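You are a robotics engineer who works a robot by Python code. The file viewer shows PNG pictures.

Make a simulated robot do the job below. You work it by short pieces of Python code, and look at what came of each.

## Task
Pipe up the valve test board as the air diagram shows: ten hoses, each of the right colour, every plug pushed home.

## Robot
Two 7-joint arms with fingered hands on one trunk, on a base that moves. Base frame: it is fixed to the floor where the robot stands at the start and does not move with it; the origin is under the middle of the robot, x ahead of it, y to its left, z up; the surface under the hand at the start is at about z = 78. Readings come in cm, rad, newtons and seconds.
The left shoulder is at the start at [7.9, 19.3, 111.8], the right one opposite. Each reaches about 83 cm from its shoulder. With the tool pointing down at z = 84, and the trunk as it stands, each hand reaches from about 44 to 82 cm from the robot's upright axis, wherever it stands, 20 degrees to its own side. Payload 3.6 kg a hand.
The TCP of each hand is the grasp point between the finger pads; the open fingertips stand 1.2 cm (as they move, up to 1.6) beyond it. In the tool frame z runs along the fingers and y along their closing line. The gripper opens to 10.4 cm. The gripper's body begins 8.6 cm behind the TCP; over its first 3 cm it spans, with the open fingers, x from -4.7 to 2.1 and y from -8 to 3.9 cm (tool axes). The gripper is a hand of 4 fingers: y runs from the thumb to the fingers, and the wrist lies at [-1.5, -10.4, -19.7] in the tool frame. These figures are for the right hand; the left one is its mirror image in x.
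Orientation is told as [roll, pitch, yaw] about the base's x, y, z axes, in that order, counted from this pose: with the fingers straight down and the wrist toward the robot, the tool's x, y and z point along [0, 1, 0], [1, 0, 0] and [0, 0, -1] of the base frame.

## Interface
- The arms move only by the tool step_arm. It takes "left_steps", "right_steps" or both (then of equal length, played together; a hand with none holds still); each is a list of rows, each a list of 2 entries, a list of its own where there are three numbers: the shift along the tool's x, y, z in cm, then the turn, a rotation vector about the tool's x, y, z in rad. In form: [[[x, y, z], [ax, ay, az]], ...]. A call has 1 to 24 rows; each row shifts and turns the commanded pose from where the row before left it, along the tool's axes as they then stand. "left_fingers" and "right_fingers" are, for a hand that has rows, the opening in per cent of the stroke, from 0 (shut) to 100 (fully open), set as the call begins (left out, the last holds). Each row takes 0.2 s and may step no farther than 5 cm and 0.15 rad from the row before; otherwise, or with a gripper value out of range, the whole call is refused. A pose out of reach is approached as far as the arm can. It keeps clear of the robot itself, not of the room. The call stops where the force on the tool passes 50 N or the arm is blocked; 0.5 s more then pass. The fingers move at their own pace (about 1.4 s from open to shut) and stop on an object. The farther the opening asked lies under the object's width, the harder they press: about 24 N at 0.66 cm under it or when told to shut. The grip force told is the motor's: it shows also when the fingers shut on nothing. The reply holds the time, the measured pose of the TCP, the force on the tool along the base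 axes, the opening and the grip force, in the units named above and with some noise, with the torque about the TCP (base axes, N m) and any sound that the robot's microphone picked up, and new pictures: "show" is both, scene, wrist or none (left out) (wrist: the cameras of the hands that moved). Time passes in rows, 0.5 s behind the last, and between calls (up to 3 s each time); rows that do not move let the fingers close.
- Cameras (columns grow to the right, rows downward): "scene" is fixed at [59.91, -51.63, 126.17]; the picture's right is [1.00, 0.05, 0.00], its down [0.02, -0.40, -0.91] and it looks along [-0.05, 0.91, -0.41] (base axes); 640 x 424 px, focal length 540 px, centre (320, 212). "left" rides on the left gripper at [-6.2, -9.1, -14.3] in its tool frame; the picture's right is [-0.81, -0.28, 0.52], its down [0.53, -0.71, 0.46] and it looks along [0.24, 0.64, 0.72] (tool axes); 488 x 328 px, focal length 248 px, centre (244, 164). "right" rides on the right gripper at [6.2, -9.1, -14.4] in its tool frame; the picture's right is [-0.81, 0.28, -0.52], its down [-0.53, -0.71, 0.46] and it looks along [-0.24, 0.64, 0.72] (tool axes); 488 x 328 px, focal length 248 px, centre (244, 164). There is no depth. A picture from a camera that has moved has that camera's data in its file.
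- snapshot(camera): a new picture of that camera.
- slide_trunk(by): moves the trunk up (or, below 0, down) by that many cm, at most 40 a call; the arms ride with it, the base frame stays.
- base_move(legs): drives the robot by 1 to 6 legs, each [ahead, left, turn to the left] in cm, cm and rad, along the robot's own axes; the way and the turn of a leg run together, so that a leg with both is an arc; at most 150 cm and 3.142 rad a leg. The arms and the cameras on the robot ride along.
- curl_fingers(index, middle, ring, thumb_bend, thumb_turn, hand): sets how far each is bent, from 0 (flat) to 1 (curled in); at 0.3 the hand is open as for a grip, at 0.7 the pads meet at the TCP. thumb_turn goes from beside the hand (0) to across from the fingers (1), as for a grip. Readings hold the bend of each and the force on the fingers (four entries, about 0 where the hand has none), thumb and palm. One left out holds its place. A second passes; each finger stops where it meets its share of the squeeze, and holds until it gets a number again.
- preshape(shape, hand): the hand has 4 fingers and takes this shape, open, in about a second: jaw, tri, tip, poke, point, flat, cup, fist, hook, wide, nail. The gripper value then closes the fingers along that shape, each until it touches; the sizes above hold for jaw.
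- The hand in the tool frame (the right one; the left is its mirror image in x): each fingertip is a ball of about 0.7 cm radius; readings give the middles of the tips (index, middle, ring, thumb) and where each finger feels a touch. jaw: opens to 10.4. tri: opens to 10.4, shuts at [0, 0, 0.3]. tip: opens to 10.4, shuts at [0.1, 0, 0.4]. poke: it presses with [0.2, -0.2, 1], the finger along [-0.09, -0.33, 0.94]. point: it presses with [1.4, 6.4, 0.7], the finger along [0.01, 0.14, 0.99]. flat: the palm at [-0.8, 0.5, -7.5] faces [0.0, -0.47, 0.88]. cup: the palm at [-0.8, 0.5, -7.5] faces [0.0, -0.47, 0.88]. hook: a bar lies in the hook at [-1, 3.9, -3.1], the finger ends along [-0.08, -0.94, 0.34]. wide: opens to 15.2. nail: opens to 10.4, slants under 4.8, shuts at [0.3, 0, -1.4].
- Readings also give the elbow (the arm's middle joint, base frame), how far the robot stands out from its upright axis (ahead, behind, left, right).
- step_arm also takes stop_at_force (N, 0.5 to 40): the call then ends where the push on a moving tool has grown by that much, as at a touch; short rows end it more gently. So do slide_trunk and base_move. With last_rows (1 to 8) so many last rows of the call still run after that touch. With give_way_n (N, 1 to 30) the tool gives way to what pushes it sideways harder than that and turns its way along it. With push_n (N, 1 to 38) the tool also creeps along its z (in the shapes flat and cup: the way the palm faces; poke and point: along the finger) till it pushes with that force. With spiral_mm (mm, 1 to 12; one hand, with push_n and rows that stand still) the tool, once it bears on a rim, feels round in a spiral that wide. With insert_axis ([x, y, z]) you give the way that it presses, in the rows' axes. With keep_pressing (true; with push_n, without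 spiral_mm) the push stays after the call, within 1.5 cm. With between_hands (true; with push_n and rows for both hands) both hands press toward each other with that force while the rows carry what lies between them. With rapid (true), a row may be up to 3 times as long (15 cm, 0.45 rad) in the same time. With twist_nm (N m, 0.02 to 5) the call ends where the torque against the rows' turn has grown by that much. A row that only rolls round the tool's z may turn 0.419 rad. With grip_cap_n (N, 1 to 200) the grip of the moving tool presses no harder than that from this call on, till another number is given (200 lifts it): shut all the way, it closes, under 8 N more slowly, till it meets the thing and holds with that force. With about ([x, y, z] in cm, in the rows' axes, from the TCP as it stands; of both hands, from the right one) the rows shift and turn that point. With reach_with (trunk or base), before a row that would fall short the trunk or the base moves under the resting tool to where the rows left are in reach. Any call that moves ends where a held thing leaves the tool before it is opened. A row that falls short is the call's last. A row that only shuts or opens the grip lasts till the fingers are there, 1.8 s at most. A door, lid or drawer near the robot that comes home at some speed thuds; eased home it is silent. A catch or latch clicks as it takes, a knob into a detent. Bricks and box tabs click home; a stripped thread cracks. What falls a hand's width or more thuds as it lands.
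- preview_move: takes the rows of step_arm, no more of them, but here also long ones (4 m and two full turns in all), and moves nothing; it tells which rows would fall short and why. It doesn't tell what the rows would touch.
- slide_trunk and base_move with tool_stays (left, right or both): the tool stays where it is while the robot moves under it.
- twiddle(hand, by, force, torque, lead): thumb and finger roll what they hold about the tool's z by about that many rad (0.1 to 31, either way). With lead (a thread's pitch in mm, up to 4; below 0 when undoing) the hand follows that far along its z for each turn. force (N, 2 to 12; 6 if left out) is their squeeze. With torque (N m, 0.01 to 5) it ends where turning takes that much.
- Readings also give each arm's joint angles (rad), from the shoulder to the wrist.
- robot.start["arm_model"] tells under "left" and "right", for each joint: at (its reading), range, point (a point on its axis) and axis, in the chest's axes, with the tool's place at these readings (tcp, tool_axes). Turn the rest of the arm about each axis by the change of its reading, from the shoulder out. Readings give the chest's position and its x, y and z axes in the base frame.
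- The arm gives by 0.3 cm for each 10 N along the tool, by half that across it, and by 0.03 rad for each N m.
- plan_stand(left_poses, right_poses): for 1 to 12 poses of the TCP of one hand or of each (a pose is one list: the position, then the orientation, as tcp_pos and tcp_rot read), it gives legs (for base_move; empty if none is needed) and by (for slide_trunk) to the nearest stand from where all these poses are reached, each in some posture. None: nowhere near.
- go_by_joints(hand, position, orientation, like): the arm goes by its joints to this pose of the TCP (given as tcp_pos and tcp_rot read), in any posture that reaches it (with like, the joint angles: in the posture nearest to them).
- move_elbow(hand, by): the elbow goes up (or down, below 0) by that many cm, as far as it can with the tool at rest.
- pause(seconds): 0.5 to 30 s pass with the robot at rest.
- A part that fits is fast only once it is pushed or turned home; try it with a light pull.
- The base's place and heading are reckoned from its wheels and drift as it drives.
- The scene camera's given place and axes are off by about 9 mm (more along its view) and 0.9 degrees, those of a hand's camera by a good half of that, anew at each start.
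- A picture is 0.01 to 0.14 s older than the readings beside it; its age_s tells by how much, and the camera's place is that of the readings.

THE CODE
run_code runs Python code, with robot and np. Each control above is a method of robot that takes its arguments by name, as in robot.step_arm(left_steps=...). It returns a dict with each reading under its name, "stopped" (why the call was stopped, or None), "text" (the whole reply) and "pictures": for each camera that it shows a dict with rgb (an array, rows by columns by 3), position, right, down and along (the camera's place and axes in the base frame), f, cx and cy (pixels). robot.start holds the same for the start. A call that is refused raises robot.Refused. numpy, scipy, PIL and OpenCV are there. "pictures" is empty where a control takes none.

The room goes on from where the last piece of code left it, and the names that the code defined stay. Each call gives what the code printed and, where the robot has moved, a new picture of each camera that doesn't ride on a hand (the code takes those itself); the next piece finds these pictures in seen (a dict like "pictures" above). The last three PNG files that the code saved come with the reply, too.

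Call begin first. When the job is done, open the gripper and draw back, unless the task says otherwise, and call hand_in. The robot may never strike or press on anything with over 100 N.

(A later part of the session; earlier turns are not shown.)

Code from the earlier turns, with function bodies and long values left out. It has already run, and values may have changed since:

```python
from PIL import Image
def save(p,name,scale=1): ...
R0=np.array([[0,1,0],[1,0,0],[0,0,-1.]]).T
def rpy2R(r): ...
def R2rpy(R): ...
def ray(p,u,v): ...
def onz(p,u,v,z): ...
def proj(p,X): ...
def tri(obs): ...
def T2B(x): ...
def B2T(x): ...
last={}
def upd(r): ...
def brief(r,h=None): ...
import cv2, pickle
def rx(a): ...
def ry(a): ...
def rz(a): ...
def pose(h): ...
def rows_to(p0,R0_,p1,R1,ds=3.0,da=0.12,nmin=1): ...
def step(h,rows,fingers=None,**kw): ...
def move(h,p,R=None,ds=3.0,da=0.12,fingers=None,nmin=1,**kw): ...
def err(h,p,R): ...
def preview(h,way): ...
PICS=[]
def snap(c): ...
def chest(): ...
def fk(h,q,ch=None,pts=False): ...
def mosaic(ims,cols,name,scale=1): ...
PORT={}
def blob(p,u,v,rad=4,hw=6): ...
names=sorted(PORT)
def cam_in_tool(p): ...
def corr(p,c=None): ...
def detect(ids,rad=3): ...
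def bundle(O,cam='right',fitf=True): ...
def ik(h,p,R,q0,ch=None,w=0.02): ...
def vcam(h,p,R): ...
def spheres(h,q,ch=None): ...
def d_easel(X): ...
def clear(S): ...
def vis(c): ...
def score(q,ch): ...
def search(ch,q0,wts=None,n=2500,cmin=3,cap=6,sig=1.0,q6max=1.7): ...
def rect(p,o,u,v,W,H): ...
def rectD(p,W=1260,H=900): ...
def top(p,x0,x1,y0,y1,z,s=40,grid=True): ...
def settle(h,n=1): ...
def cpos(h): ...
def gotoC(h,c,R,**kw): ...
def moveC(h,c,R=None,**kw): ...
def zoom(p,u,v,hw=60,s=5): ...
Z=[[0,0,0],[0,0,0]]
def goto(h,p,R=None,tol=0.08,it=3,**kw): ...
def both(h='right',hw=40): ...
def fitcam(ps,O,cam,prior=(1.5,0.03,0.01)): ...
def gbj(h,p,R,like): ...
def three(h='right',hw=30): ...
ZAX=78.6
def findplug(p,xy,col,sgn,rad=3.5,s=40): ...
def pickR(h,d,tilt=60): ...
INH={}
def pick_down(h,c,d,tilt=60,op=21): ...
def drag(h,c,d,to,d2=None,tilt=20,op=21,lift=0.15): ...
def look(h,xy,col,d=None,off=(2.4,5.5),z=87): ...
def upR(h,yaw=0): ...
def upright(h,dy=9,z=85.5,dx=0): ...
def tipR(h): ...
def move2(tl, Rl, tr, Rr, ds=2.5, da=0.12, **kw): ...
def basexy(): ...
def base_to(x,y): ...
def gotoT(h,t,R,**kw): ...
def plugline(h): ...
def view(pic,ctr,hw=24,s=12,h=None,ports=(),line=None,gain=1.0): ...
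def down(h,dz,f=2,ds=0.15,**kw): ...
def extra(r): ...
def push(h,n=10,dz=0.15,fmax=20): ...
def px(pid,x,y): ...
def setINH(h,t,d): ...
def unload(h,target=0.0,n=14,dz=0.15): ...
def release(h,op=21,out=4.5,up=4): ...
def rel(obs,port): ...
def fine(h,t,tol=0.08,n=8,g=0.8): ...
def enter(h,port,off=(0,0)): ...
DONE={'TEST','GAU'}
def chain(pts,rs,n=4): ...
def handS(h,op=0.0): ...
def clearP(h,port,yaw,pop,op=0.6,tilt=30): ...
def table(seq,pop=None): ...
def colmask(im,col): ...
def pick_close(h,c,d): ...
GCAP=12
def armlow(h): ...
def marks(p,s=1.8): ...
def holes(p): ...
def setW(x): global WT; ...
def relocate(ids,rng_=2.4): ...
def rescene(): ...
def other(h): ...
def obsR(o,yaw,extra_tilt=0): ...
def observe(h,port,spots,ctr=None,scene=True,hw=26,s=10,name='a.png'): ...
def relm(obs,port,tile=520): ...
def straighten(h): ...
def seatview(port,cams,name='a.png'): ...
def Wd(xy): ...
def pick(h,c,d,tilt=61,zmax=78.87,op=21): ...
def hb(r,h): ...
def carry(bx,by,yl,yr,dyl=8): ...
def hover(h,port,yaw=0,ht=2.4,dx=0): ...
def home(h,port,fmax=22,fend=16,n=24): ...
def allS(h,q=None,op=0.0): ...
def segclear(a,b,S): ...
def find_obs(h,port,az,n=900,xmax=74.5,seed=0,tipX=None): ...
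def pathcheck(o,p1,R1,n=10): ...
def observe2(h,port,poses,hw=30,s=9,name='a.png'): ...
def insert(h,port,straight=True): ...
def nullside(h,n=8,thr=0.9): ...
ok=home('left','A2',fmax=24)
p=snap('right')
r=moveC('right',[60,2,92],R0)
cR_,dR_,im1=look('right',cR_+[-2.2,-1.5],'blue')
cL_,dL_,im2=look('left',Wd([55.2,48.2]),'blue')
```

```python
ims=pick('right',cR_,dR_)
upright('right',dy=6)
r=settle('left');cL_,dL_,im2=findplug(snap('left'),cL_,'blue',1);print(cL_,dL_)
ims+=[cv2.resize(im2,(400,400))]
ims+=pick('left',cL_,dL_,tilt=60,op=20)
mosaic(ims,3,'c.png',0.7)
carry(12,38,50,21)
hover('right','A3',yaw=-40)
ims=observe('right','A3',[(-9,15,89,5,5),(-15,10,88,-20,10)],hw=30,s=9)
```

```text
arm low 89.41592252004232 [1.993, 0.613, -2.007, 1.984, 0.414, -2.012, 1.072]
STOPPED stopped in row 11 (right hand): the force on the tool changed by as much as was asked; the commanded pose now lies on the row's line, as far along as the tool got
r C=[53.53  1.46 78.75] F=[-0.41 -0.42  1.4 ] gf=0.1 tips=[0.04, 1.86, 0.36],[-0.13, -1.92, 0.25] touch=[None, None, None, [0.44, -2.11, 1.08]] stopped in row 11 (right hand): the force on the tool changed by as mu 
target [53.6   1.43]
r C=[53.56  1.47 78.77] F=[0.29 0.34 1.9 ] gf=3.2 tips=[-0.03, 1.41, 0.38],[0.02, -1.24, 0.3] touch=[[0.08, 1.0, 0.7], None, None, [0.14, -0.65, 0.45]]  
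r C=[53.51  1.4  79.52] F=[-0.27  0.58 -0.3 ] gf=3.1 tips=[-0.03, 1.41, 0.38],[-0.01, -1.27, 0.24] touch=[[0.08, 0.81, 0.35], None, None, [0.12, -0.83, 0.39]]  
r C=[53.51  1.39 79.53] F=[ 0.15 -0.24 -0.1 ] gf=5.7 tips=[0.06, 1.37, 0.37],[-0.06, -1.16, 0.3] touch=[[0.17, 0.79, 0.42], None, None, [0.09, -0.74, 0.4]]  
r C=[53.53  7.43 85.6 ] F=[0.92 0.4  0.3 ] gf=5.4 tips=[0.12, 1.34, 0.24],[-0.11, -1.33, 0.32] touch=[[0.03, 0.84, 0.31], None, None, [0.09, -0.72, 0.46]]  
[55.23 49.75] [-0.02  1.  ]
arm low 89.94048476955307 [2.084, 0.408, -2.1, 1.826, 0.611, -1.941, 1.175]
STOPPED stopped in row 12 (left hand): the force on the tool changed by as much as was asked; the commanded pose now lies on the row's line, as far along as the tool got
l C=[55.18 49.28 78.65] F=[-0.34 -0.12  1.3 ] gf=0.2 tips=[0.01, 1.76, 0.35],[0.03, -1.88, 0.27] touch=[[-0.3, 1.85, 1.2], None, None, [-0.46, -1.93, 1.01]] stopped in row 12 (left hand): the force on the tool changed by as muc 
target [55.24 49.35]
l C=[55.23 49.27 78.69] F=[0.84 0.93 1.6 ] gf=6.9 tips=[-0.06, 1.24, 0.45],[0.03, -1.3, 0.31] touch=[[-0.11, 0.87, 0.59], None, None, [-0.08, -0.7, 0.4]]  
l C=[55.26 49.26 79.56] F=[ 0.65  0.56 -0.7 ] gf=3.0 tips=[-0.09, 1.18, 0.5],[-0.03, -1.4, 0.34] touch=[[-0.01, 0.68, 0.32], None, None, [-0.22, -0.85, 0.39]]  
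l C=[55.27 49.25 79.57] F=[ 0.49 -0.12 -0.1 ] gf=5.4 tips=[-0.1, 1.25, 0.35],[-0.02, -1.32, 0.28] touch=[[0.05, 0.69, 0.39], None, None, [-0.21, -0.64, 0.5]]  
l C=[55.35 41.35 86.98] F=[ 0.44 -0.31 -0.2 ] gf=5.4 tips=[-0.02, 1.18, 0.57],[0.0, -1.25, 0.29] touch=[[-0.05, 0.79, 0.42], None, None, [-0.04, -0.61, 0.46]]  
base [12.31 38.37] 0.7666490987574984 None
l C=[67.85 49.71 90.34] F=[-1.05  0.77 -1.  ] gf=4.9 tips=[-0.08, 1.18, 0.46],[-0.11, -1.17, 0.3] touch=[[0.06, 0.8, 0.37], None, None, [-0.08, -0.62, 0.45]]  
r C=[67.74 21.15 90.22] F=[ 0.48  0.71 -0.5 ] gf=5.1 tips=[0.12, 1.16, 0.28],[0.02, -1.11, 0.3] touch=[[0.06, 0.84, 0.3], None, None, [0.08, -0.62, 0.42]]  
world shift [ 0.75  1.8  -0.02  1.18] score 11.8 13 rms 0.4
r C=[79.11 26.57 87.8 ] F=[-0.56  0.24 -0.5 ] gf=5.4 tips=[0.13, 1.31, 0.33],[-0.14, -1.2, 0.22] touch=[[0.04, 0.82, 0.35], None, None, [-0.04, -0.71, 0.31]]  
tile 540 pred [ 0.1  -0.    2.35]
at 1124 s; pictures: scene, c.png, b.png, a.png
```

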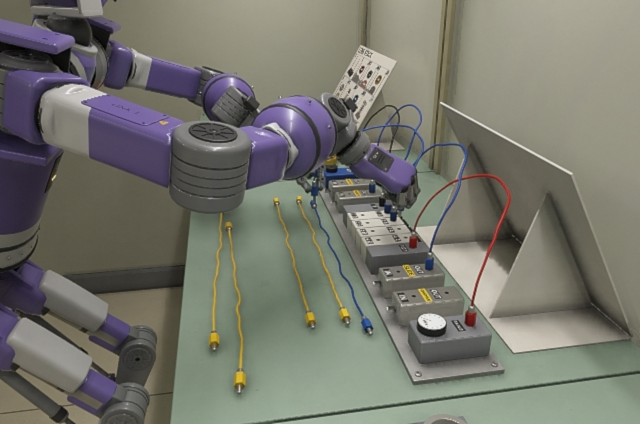

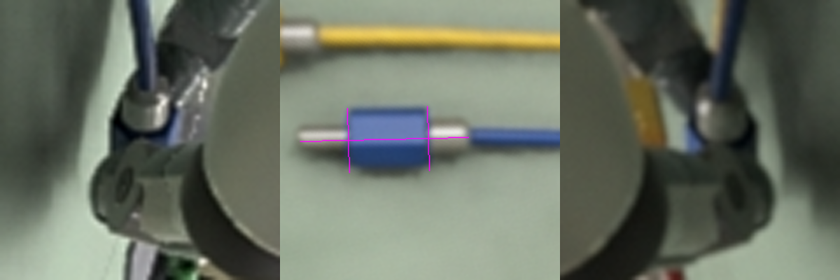

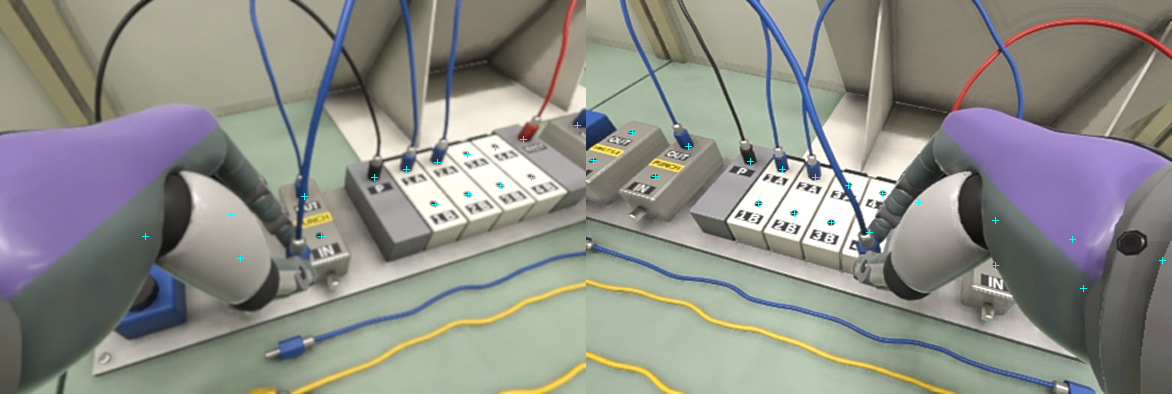

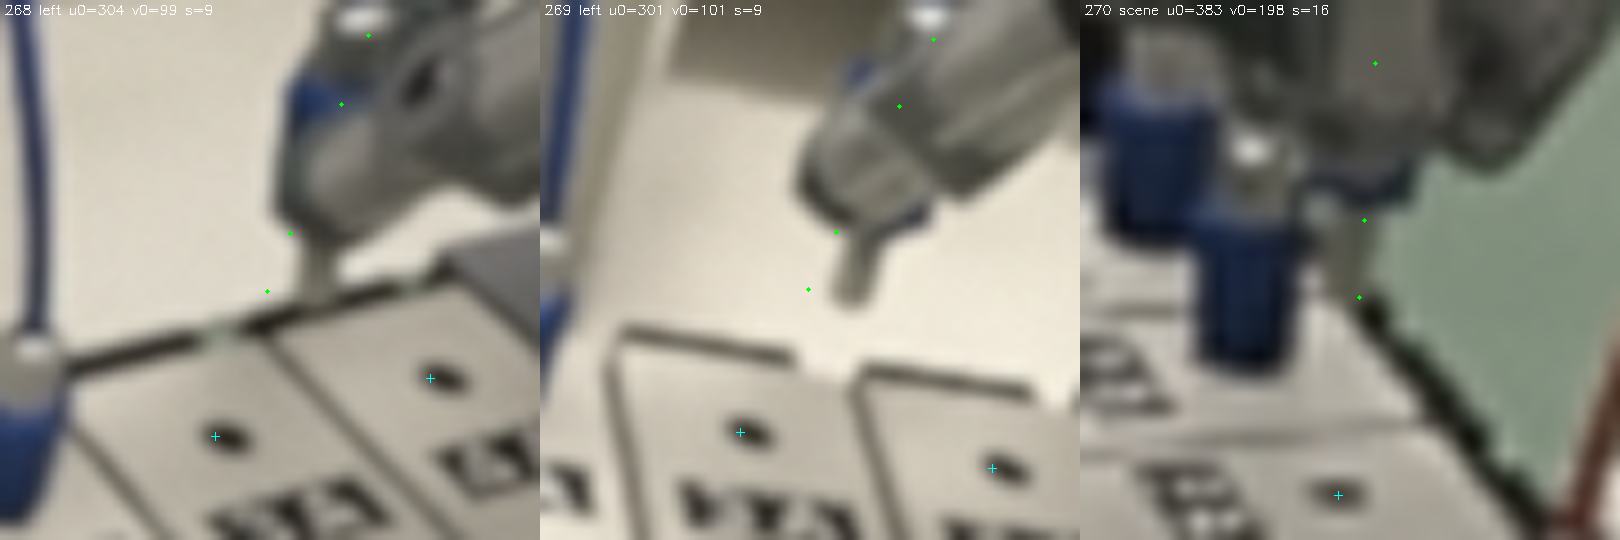

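```python
def insert(h,port,straight=True):
    if straight: r=gotoT(h,PORT[port]+[0,0,0.9],straighten(h),tol=.15,it=1)
    dep=enter(h,port)
    if dep>-0.15:
        print('NOT IN',dep);return False
    r=step(h,[Z]*2,0,grip_cap_n=200)
    ok=home(h,port,fmax=18.5)
    if not ok and tipR(h)[2]-PORT[port][2]<-0.65:
        unload(h,3);nullside(h);r=step(h,[Z]*3,0,grip_cap_n=3);nullside(h);r=step(h,[Z]*3,0,grip_cap_n=200)
        ok=home(h,port,fmax=24)
    if ok:
        unload(h,0);unload(h,-3.5)
        if tipR(h)[2]-PORT[port][2]>-0.9: print('CAME BACK UP');return False
        DONE.add(port)
    return ok
t,d=relm({268:((226,438),(315,290),(362,8)),269:((750,433),(852,292),(932,5)),270:((1337,495),(1343,285),(1358,170))},'A3',540)
setINH('right',t,d)
ok=insert('right','A3');print(ok)
if ok:
    release('right',op=19,out=4,up=3);seatview('A3',('left','scene'),'b.png')
    r=moveC('right',[66,cpos('right')[1],88.5],ds=1.5,stop_at_force=5)
    r=moveC('right',[63,30,90],rx(30)@R0)
    hover('left','SHO',yaw=-35)
    ims=observe('left','SHO',[(-9,15,88,5,5),(-15,10,88,-20,10)],hw=30,s=9)
else: seatview('A3',('left','scene'),'b.png')
```

```text
tip-port [-0.21 -0.3   2.84] [array([ 0.1, -0.3]), array([-0.2,  0. ]), array([-0.1,  0.1])] dir [-0.11 -0.13 -0.98]
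INH right (array([-1.49, -0.05,  2.4 ]), array([-0.63,  0.01,  0.78]))
fine 7 [ 0.01  0.08 -0.09]
fine 0 [0.01 0.08 0.21]
r C=[79.04 26.44 84.98] F=[ 0.03 -0.32  1.1 ] gf=5.3 tips=[0.11, 1.21, 0.24],[0.01, -1.19, 0.24] touch=[[-0.04, 0.74, 0.29], None, None, [0.12, -0.66, 0.28]]  
tip [-0.   -0.12 -0.21]
-0.50:1 -0.51:3 -0.64:4 -0.60:6 -0.63:7 -0.70:8 -0.74:11 -0.93:12 -1.05:13 -1.45:10['heard: snap'] -1.47:12 -1.49:15 -1.44:17
end [-0.13 -0.05 -1.44] [-1.08 -1.08 16.6 ] [23.8, 0.1, 0.1, 0.1, 24.3, 0.1] [[0.14, 0.71, 0.34], None, None, [0.16, -0.58, 0.38]]
unloaded [78.92 26.57 83.98] [ 0.95  1.83 -1.4 ] 24.1 []
unloaded [78.9  26.58 84.01] [ 2.1   1.04 -2.9 ] 24.3 []
True
r C=[76.13 23.36 87.16] F=[-0.07 -0.29 -0.7 ] gf=0.0 tips=[0.04, 1.68, 0.43],[-0.08, -1.81, 0.25] touch=None  
l C=[78.49 53.73 87.88] F=[-0.04 -0.61  0.  ] gf=5.6 tips=[-0.12, 1.21, 0.36],[-0.14, -1.26, 0.25] touch=[[-0.13, 0.73, 0.37], None, None, [-0.06, -0.56, 0.41]]  
tile 540 pred [-0.07  0.11  2.37]
at 1173 s; pictures: scene, b.png, a.png
```

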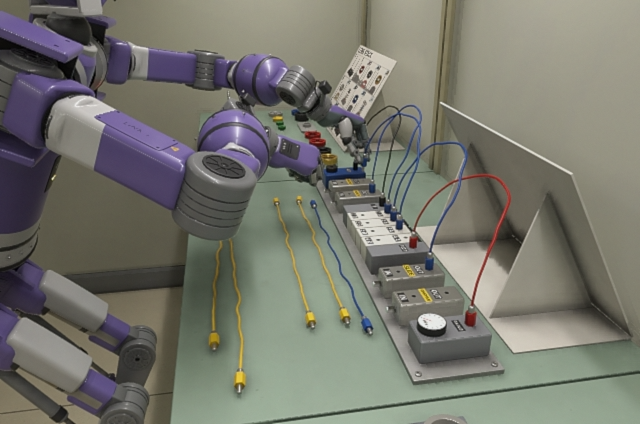

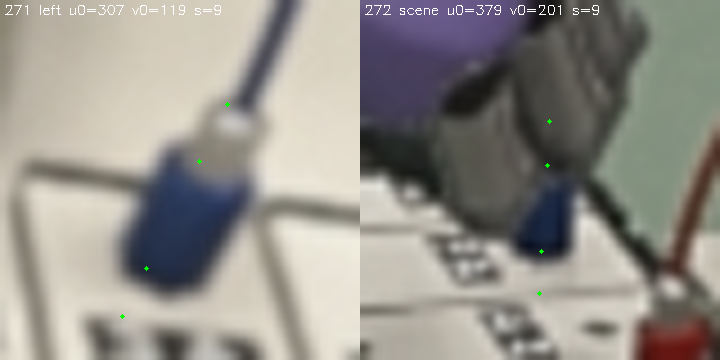

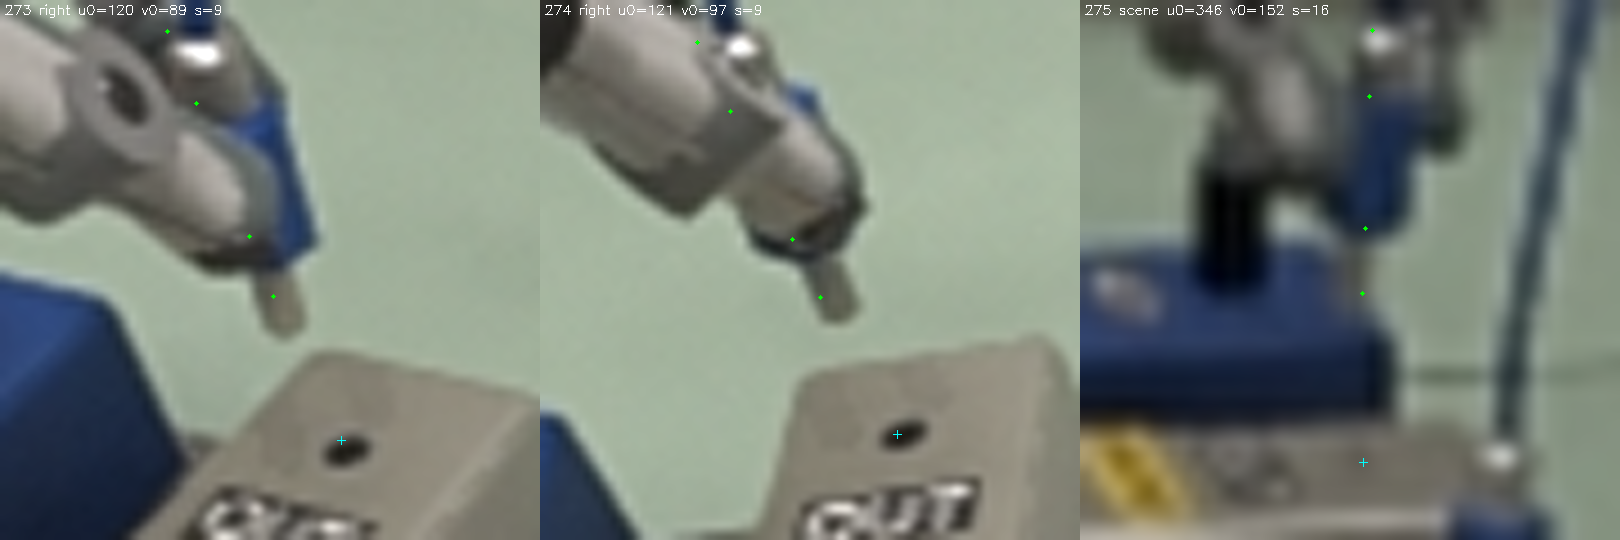

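```python
t,d=relm({273:((346,450),(284,318),(196,40)),274:((903,434),(838,305),(735,35)),275:((1363,463),(1350,303),(1380,30))},'SHO',540)
setINH('left',t,d)
ok=insert('left','SHO');print(ok)
if ok:
    release('left',op=20,out=3.5,up=3);seatview('SHO',('right','scene'),'b.png')
    r=moveC('left',[66,cpos('left')[1],89.5],ds=1.5,stop_at_force=5)
    r=move2([60,58,93],R0,[60,10,93],R0)
else: seatview('SHO',('right','scene'),'b.png')
```

```text
tip-port [-0.27 -0.1   2.55] [array([-0.1,  0.2]), array([0.1, 0.1]), array([ 0.1, -0.1])] dir [-0.06  0.05 -1.  ]
INH left (array([ 1.28, -0.28,  2.92]), array([ 0.56, -0.01,  0.83]))
fine 1 [-0.03 -0.07  0.01]
fine 1 [-0.08 -0.03  0.19]
l C=[78.67 53.86 85.06] F=[-0.91 -0.81  0.  ] gf=6.3 tips=[-0.14, 1.23, 0.39],[-0.05, -1.2, 0.25] touch=[[0.0, 0.68, 0.28], None, None, [-0.12, -0.67, 0.41]] stopped in row 7 (left hand): the force on the tool changed by as much 
tip [ 0.05 -0.1  -0.47]
-0.34:2 -0.55:3 -0.56:5 -0.75:4 -0.86:6 -0.89:9 -0.99:11 -1.04:12 -1.05:13 -1.09:16 -1.16:17 -1.55:14['heard: snap'] -1.57:14 -1.60:18
end [ 0.1 -0.2 -1.6] [-2.03 -0.75 17.7 ] [25.9, 0.1, 0.0, 0.0, 28.5, 0.1] [[-0.13, 0.76, 0.39], None, None, [-0.16, -0.66, 0.34]]
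unloaded [78.45 53.78 84.06] [ 0.72 -2.13  0.7 ] 16.3 []
unloaded [78.48 53.83 84.07] [ 1.35 -2.07 -3.1 ] 24.3 []
True
l C=[76.36 56.91 87.23] F=[ 0.15 -0.24  0.2 ] gf=0.0 tips=[-0.09, 1.82, 0.42],[0.04, -1.81, 0.27] touch=None
at 1207 s; pictures: scene, b.png
```

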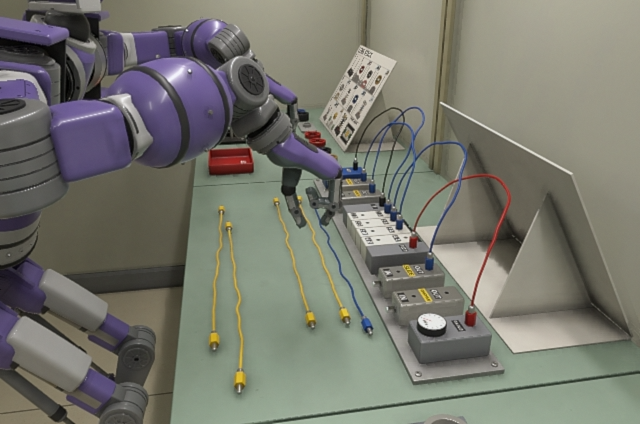

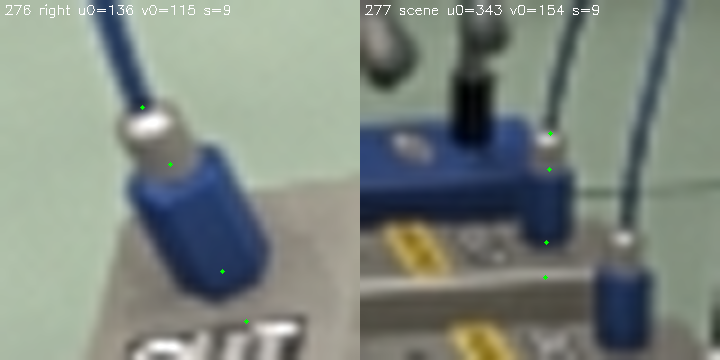

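```python
base_to(8,29)
cR_,dR_,im1=look('right',Wd([63.3,4.4]),'yellow')
cL_,dL_,im2=look('left',Wd([63.3,52.6]),'yellow')
mosaic([im1,im2],2,'b.png',1.0)
ims=pick('right',cR_,dR_,op=20)
upright('right',dy=10,dx=-2)
r=settle('left');cL_,dL_,im2=findplug(snap('left'),cL_+[0,2],'yellow',1);print(cL_,dL_)
ims+=[cv2.resize(top(PICS[-1],cL_[0]-7,cL_[0]+7,cL_[1]-7,cL_[1]+7,ZAX,30),(400,400)),cv2.resize(im2,(400,400))]
mosaic(ims,3,'a.png',0.9)
```

```text
base [ 8.28 28.89] 0.9958322168098279 None
right yellow [64.18  5.82] [ 0. -1.]
left yellow [63.25 53.67] [0.16 0.99]
arm low 89.49257139232355 [1.902, 0.506, -1.831, 1.737, 0.347, -1.948, 0.887]
STOPPED stopped in row 11 (right hand): the force on the tool changed by as much as was asked; the commanded pose now lies on the row's line, as far along as the tool got
r C=[64.01  6.19 78.64] F=[ 0.61 -0.87  1.5 ] gf=7.9 tips=[0.09, 1.42, 0.21],[-0.07, -1.22, 0.18] touch=[[0.26, 1.03, 0.55], None, None, [0.3, -0.54, 0.23]] stopped in row 11 (right hand): the force on the tool changed by as mu 
target [64.18  6.22]
r C=[63.97  6.22 78.63] F=[ 0.37 -0.19  2.2 ] gf=3.1 tips=[0.02, 1.43, 0.44],[0.01, -1.27, 0.37] touch=[[0.24, 1.24, 0.66], None, None, [0.15, -0.65, 0.32]]  
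r C=[63.91  6.22 79.61] F=[-0.1   0.02  0.3 ] gf=3.1 tips=[0.02, 1.43, 0.44],[-0.02, -1.25, 0.14] touch=[[0.02, 0.78, 0.32], None, None, [0.25, -0.76, 0.3]]  
r C=[63.91  6.22 79.61] F=[0.58 0.27 0.4 ] gf=5.2 tips=[0.16, 1.3, 0.43],[0.0, -1.17, 0.25] touch=[[0.02, 0.71, 0.36], None, None, [0.25, -0.65, 0.37]]  
r C=[62.11 16.04 85.4 ] F=[0.44 0.1  0.1 ] gf=5.6 tips=[0.16, 1.3, 0.43],[0.0, -1.17, 0.25] touch=[[-0.03, 0.82, 0.32], None, None, [0.22, -0.72, 0.39]]  
[63.26 55.2 ] [0. 1.]
at 1234 s; pictures: scene, b.png, a.png
```

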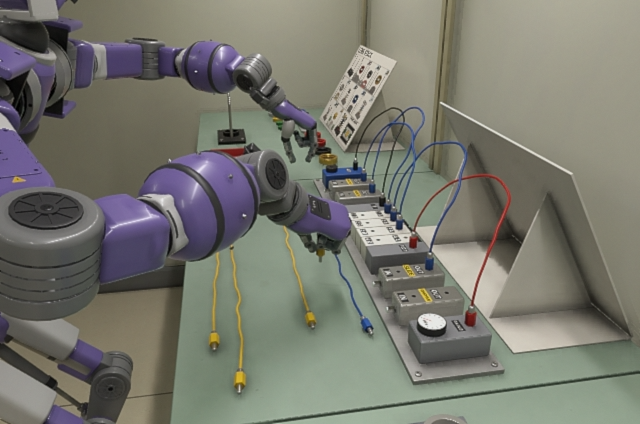

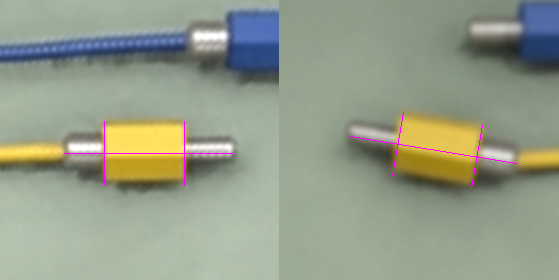

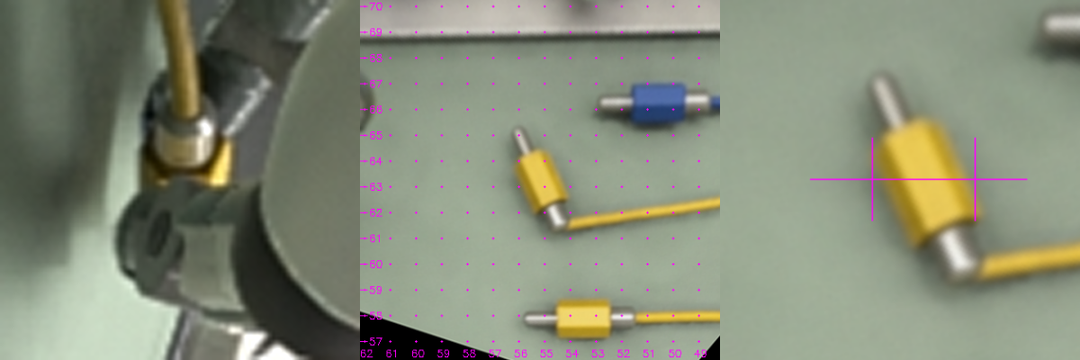

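```python
cL_,dL_,im2=findplug(PICS[-1],cL_,'yellow',[0.92,0.39]);print(cL_,dL_)
RR=pickR('left',dL_,60);print(preview('left',[(np.r_[cL_,86],pickR('left',dL_,25)),(np.r_[cL_,84],RR),(np.r_[cL_,78.8],RR)]).split('\n')[0])
q,e=ik('left',np.r_[cL_,79],RR,np.array(last['left_joint angles']));print(q,e,fk('left',q,None,True)[2][[3,5]])
ims=[cv2.resize(im2,(400,400))]
ims+=pick('left',cL_,dL_,tilt=60,op=23)
mosaic(ims,2,'a.png',0.9)
```

```text
[63.27 55.19] [0.91 0.41]
every row is in reach
[ 1.48  1.2  -1.57  2.01 -0.39 -0.56  0.49] 6.0965625026881634e-05 [[ 26.21  76.53 103.29]
 [ 44.09  57.93  90.17]]
arm low 89.90881453352364 [1.4, 1.272, -1.346, 2.15, -0.099, -0.593, 0.209]
STOPPED stopped in row 12 (left hand): the force on the tool changed by as much as was asked; the commanded pose now lies on the row's line, as far along as the tool got
l C=[62.79 54.85 78.63] F=[0.34 0.12 2.6 ] gf=0.0 tips=[0.06, 1.88, 0.32],[0.04, -1.98, 0.18] touch=[None, None, None, [-0.46, -2.22, 1.16]] stopped in row 12 (left hand): the force on the tool changed by as muc 
target [62.91 55.03]
l C=[62.96 54.97 78.73] F=[0.22 0.05 1.2 ] gf=3.5 tips=[-0.07, 1.44, 0.29],[-0.04, -1.48, 0.24] touch=[[-0.32, 1.22, 0.84], None, None, [-0.2, -0.83, 0.3]]  
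l C=[62.86 55.12 79.6 ] F=[-0.05 -0.19 -0.6 ] gf=3.2 tips=[-0.08, 1.28, 0.28],[-0.01, -1.39, 0.32] touch=[[-0.16, 0.76, 0.38], None, None, [-0.18, -0.76, 0.35]]  
l C=[62.86 55.11 79.58] F=[0.36 0.22 0.1 ] gf=5.3 tips=[-0.13, 1.32, 0.21],[-0.05, -1.38, 0.22] touch=[[-0.22, 0.68, 0.43], None, None, [-0.15, -0.79, 0.31]]
at 1249 s; pictures: scene, a.png
```

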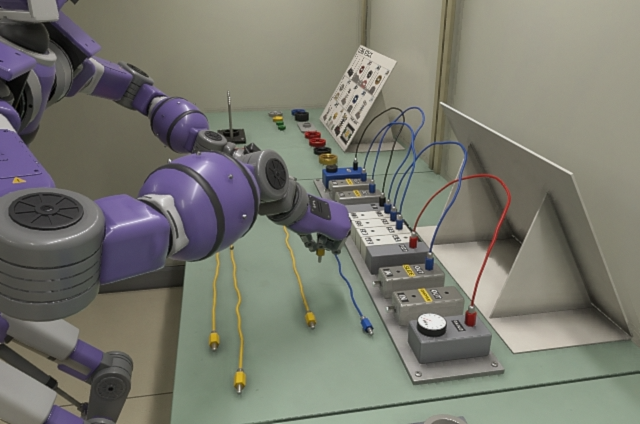

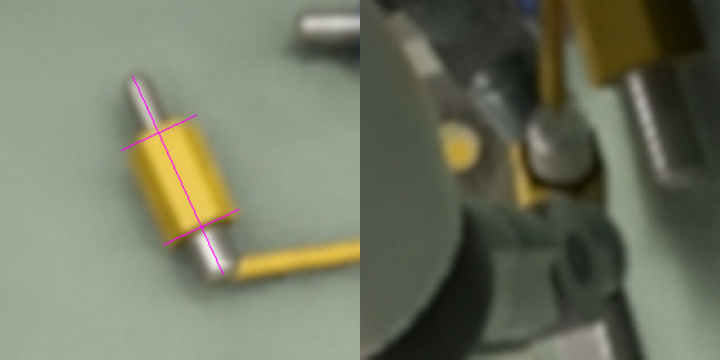

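```python
r=moveC('left',[61.5,53,84],pickR('left',dL_,50),ds=1.5)
r=moveC('left',[61,51,85],rz(-20)@rx(25)@R0,ds=1.5)
def carry2(bx,by,yl,yr):
    r=gotoC('left',[min(cpos('left')[0],60),cpos('left')[1]-5,88],upR('left'),tol=.4)
    cl,cr=cpos('left'),cpos('right');m=(cl[1]+cr[1])/2;b=basexy();x=min(cl[0],cr[0],62-bx+b[0])
    r=move2([x,m+14,92],upR('left'),[x,m-14,92],upR('right'))
    base_to(bx,by)
    r=move2([64,yl,90],upR('left'),[64,yr,90],upR('right'));r=upd(robot.pause(seconds=0.5));hb(r,'left');hb(r,'right')
    a=snap('left');b=snap('right');relocate([a['id'],b['id']]);rescene()
    mosaic([marks(a,1.2),marks(b,1.2)],2,'b.png')
def hover(h,port,yaw=0,ht=2.4,dx=0):
    sg=1 if h=='right' else -1;R=upR(h,sg*yaw);P_=PORT[port]
    r=moveC(h,[min(cpos(h)[0],P_[0]-8),P_[1],P_[2]+ht+3.4],R,ds=2)
    r=moveC(h,P_+[dx,0,ht+3.2],R,ds=1,stop_at_force=5)
    if r['stopped']: hb(r,h);raise RuntimeError('touch')
    r=gotoT(h,P_+[dx,0,ht],R,tol=.15,it=1);hb(r,h)
carry2(8,40,53,26)
hover('left','PUI',yaw=-20)
ims=observe('left','PUI',[(-7,15,88,10,5),(-14,10,87,-20,10)],hw=30,s=9)
```

```text
base [ 7.85 40.14] 0.8812406577836631 None
l C=[63.87 52.88 89.92] F=[0.32 0.03 0.2 ] gf=5.3 tips=[-0.06, 1.12, 0.37],[0.13, -1.28, 0.3] touch=[[-0.16, 0.62, 0.5], None, None, [-0.17, -0.76, 0.36]]  
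r C=[64.14 25.9  89.84] F=[-0.12 -0.07 -1.  ] gf=5.0 tips=[0.13, 1.2, 0.39],[0.17, -1.19, 0.31] touch=[[0.02, 0.79, 0.28], None, None, [0.11, -0.58, 0.45]]  
world shift [-1.05  2.9  -0.14  1.27] score 6.4 9 rms 0.25
STOPPED stopped in row 4 (left hand): the held thing left the tool; the commanded pose is now the measured one
l C=[71.56 47.1  87.64] F=[0.36 0.63 0.8 ] gf=11.7 tips=[-0.22, 0.38, 0.44],[0.18, -0.48, 0.23] touch=None  
tile 540 pred [-0.06  0.05  2.32]
at 1270 s; pictures: scene, b.png, a.png
```

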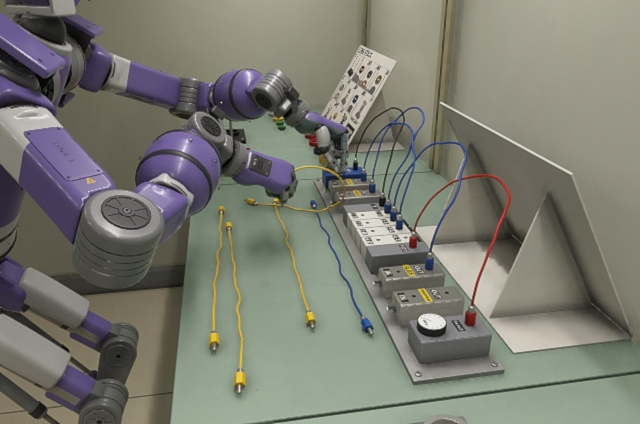

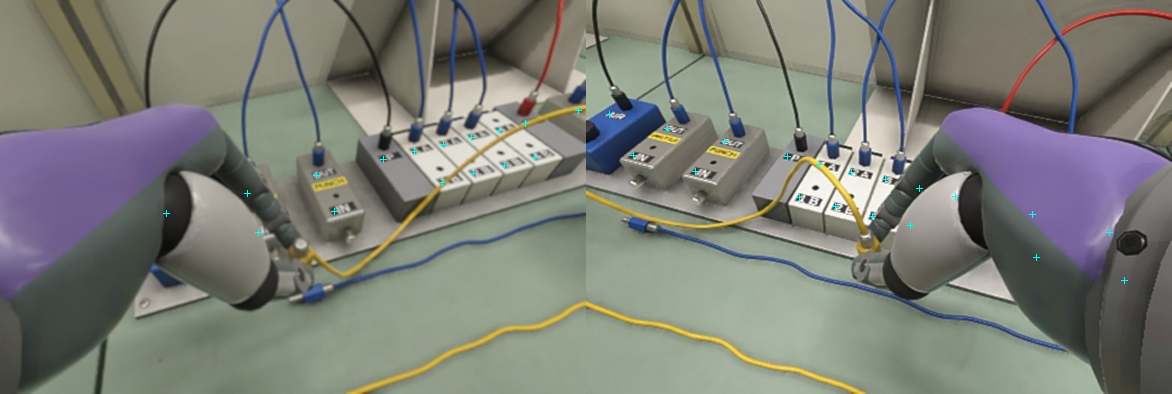

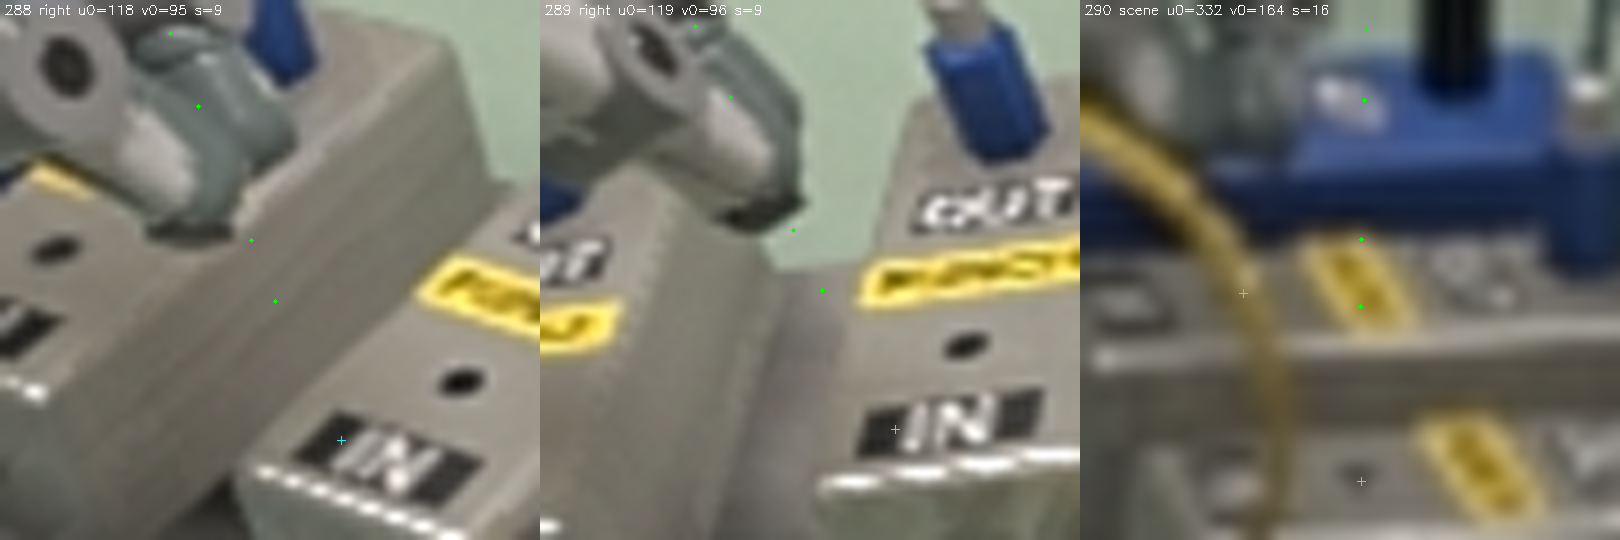

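```python
INH.pop('left',None)
setW([0.85,1.7,-0.02,1.25])
r=moveC('left',[71,54,93],ds=1.5,fingers=23,stop_at_force=5)
r=moveC('left',[58,68,93],R0);r=settle('left',2)
a=snap('left');b=snap('right');s=snap('scene');hb(r,'right')
mosaic([marks(a,1.6),marks(b,1.6)],2,'a.png');save({'rgb':s['rgb'][130:290,200:400]},'b.png',4)
```

```text
r C=[57.7  36.95 87.02] F=[ 0.2  -0.46 -0.1 ] gf=5.2 tips=[-0.04, 1.23, 0.38],[-0.06, -1.15, 0.31] touch=[[0.07, 0.72, 0.35], None, None, [0.05, -0.5, 0.34]]
at 1276 s; pictures: scene, a.png, b.png
```

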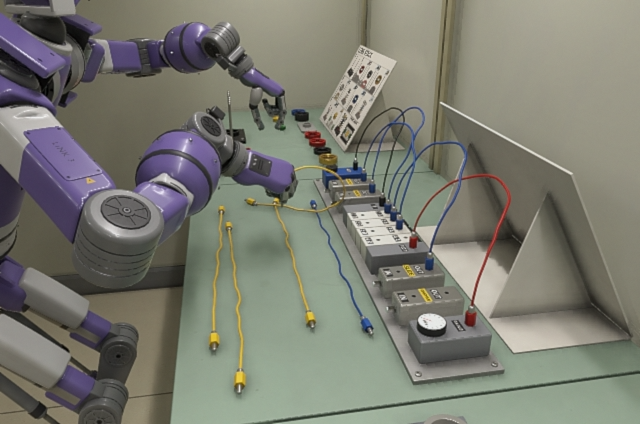

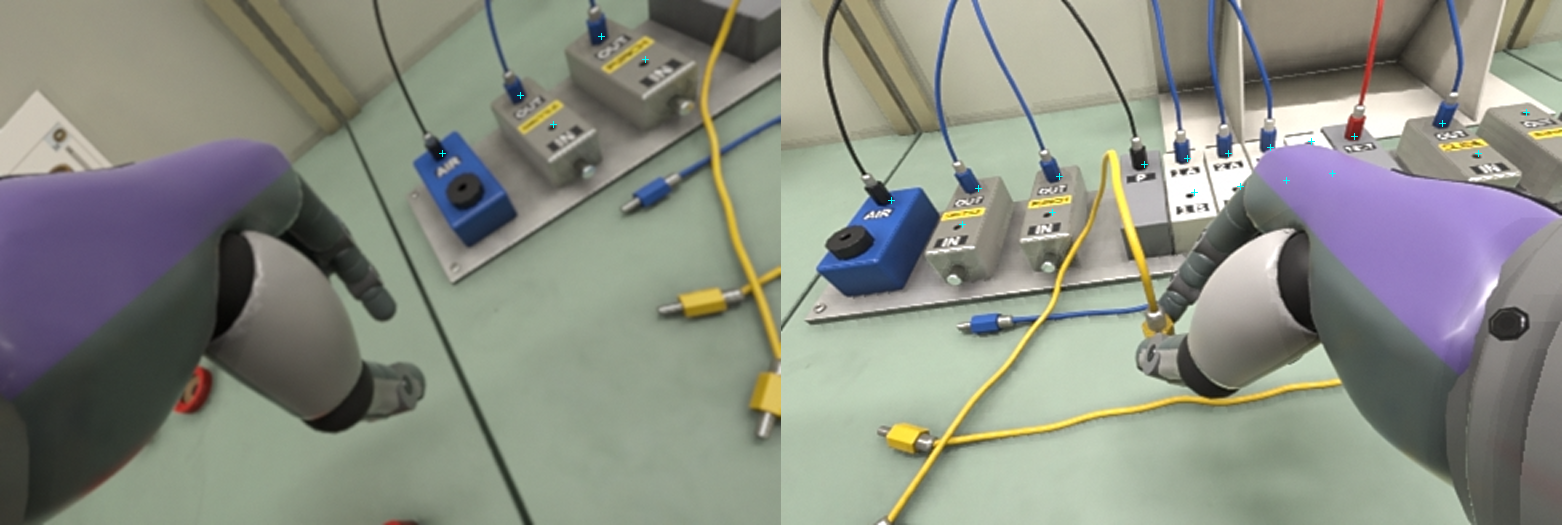

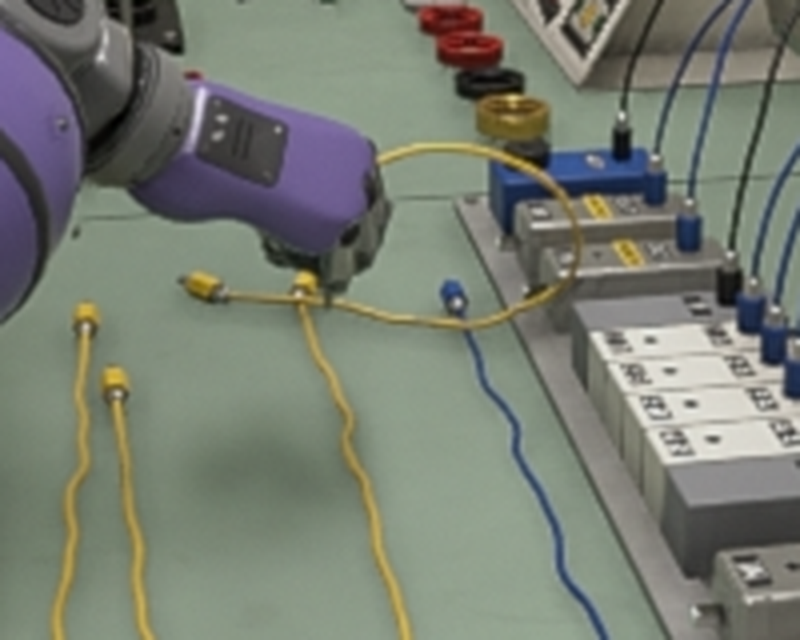

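```python
RR=upR('right')
r=moveC('right',[54,26,95],RR,ds=1.5)
r=moveC('right',[52.5,4,90],RR,ds=1.5)
r=moveC('right',[52.5,3,85.5],RR,ds=1);hb(r,'right')
r=moveC('left',[55,54,90],R0);r=settle('left',2)
p=snap('left');Image.fromarray(top(p,42,66,32,56,ZAX,30)).save('a.png')
```

```text
r C=[52.41  3.18 85.54] F=[-0.33 -0.54 -0.4 ] gf=5.2 tips=[-0.04, 1.23, 0.38],[-0.06, -1.15, 0.31] touch=[[0.05, 0.82, 0.24], None, None, [0.08, -0.51, 0.39]]
at 1286 s; pictures: scene, a.png
```

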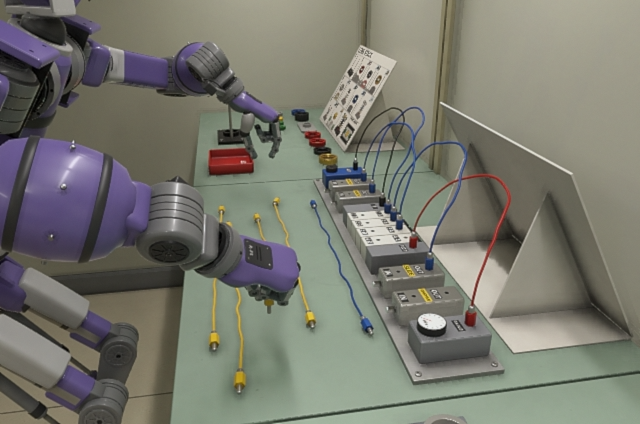

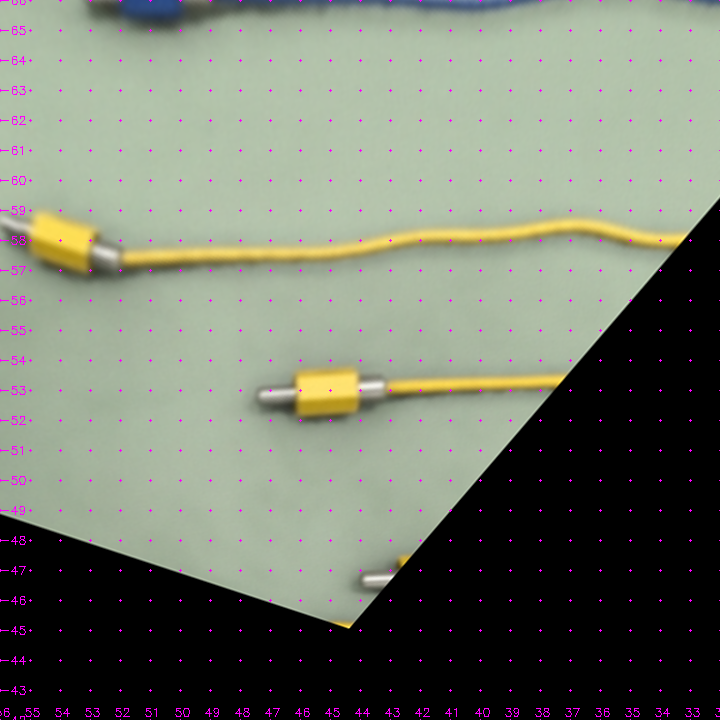

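```python
import inspect
print(basexy()); print(cpos('left'),cpos('right')); print(INH, DONE, GCAP)
```

```text
[ 7.84 40.16]
[55.36 53.99 89.97] [52.41  3.14 85.54]
{'right': (array([-1.21, -0.01,  2.83]), array([-0.49, -0.  ,  0.87]))} {'A2', 'A3', 'AIR', 'SLO', 'SHO', 'PUO', 'GAU', 'P', 'A1', 'TEST'} 12
at 1286 s; pictures: none, as the robot has not moved
```

```python
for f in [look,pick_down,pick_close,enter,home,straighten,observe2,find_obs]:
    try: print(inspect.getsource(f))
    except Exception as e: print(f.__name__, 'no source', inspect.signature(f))
a=snap('scene');b=snap('left');c=snap('right')
mosaic([a['rgb'],b['rgb'],c['rgb']],2,'a.png')
```

```text
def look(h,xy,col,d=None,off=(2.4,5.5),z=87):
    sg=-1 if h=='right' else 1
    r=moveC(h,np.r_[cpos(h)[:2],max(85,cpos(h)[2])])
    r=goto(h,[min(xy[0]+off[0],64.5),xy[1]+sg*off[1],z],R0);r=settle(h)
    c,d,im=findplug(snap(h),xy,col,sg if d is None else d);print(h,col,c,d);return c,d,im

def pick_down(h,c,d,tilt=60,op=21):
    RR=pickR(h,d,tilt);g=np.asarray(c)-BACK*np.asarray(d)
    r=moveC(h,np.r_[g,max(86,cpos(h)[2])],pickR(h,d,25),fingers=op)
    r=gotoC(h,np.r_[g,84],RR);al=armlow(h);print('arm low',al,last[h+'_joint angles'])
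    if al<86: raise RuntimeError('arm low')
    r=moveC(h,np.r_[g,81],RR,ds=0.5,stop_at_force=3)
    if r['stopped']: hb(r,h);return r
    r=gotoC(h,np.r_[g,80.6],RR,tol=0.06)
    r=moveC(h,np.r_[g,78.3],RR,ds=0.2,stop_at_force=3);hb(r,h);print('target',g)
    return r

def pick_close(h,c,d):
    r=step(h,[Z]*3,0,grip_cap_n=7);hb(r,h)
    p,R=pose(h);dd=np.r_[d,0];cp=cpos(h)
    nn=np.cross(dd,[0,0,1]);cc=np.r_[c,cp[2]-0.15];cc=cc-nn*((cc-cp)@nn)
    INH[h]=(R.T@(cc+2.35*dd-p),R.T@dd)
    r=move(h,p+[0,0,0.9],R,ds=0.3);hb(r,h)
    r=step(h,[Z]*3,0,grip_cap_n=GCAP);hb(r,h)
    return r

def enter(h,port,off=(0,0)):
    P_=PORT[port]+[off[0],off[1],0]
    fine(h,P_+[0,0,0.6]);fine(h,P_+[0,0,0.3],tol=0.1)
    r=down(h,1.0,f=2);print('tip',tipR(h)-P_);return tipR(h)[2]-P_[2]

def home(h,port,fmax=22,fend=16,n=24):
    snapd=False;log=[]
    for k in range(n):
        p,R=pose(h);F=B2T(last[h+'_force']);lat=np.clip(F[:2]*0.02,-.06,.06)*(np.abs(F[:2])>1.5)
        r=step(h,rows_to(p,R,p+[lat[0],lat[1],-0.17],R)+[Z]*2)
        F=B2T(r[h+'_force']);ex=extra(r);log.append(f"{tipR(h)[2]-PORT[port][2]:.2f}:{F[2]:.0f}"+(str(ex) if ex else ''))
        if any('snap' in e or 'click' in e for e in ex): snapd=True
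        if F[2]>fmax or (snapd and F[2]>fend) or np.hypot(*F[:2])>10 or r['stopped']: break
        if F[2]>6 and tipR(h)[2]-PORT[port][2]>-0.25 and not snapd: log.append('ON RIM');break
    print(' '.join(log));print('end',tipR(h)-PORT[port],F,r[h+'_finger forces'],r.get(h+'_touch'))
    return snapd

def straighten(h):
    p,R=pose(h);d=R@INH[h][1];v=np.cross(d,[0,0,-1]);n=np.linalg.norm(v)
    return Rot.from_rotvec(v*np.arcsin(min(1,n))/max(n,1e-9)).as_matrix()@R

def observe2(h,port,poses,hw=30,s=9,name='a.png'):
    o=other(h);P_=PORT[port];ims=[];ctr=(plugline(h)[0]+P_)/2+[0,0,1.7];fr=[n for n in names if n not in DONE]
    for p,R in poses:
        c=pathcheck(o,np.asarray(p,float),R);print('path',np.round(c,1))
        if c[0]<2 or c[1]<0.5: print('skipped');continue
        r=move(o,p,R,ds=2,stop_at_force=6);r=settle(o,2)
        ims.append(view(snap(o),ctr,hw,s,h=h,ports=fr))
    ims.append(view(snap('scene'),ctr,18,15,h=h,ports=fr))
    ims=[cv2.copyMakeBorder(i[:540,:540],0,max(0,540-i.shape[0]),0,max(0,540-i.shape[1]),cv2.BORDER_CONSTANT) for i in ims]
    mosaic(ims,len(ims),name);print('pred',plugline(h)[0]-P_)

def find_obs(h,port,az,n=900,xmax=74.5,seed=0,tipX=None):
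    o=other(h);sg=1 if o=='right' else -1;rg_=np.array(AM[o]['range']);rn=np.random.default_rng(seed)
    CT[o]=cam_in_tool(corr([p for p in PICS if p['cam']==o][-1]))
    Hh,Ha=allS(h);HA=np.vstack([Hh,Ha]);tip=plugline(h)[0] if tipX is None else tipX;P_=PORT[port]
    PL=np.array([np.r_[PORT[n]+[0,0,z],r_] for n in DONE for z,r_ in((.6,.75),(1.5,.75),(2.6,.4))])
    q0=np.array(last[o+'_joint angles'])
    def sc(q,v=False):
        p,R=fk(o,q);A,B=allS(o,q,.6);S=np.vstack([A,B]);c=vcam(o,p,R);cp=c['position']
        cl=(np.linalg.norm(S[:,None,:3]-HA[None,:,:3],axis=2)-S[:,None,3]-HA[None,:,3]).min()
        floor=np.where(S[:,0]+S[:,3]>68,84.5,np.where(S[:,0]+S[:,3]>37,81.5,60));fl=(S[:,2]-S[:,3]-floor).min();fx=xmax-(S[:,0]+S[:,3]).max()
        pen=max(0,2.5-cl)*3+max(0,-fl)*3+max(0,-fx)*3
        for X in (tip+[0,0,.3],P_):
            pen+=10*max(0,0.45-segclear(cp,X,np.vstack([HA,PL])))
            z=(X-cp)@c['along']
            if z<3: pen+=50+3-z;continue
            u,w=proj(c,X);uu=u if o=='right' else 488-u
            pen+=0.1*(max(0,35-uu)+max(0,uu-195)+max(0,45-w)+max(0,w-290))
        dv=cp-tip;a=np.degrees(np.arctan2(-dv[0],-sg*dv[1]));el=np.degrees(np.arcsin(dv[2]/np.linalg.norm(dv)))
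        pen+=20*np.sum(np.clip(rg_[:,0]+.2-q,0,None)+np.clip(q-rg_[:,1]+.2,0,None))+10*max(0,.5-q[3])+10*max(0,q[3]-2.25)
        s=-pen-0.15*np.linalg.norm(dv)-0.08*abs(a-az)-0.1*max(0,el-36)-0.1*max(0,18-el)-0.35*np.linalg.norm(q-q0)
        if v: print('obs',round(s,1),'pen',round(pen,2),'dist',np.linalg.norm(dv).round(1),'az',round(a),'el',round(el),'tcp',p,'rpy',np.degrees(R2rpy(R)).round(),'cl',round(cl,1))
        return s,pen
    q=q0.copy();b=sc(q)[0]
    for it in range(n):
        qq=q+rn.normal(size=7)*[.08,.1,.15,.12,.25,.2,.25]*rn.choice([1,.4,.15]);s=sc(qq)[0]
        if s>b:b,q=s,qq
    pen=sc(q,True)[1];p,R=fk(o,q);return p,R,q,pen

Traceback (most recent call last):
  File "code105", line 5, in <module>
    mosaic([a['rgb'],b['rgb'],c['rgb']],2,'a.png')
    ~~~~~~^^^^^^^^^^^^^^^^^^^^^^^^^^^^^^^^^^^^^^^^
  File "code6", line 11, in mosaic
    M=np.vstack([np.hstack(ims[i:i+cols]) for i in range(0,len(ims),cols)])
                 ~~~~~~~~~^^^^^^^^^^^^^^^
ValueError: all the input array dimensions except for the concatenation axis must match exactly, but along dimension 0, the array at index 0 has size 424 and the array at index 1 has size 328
at 1286 s; pictures: none, as the robot has not moved
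```

```python
from PIL import Image
Image.fromarray(cv2.resize(a['rgb'],None,fx=2,fy=2,interpolation=cv2.INTER_CUBIC)).save('s.png')
mosaic([cv2.resize(x['rgb'],None,fx=1.6,fy=1.6,interpolation=cv2.INTER_CUBIC) for x in (b,c)],2,'a.png')
relocate.__defaults__=(1.0,)
print({n:PORT[n].round(1) for n in names})
```

```text
{'A1': array([79. , 34.2, 82.7]), 'A2': array([79.1, 30.4, 82.7]), 'A3': array([79.2, 26.6, 82.7]), 'A4': array([79.3, 22.8, 82.6]), 'AIR': array([78.6, 61.6, 82.7]), 'B1': array([73.9, 34.1, 82.7]), 'B2': array([74. , 30.3, 82.7]), 'B3': array([74.1, 26.5, 82.7]), 'B4': array([74.1, 22.7, 82.6]), 'GAU': array([80. , -4.7, 82.5]), 'GRI': array([74.5,  3.5, 82.6]), 'GRO': array([79.7,  3.6, 82.6]), 'P': array([79. , 38. , 82.7]), 'PUI': array([73.7, 45.8, 82.7]), 'PUO': array([78.8, 45.9, 82.7]), 'SHI': array([73.6, 53.3, 82.7]), 'SHO': array([78.7, 53.4, 82.7]), 'SLI': array([74.4, 11. , 82.6]), 'SLO': array([79.5, 11.1, 82.6]), 'TEST': array([79.4, 19. , 82.6])}
at 1286 s; pictures: s.png, a.png
```

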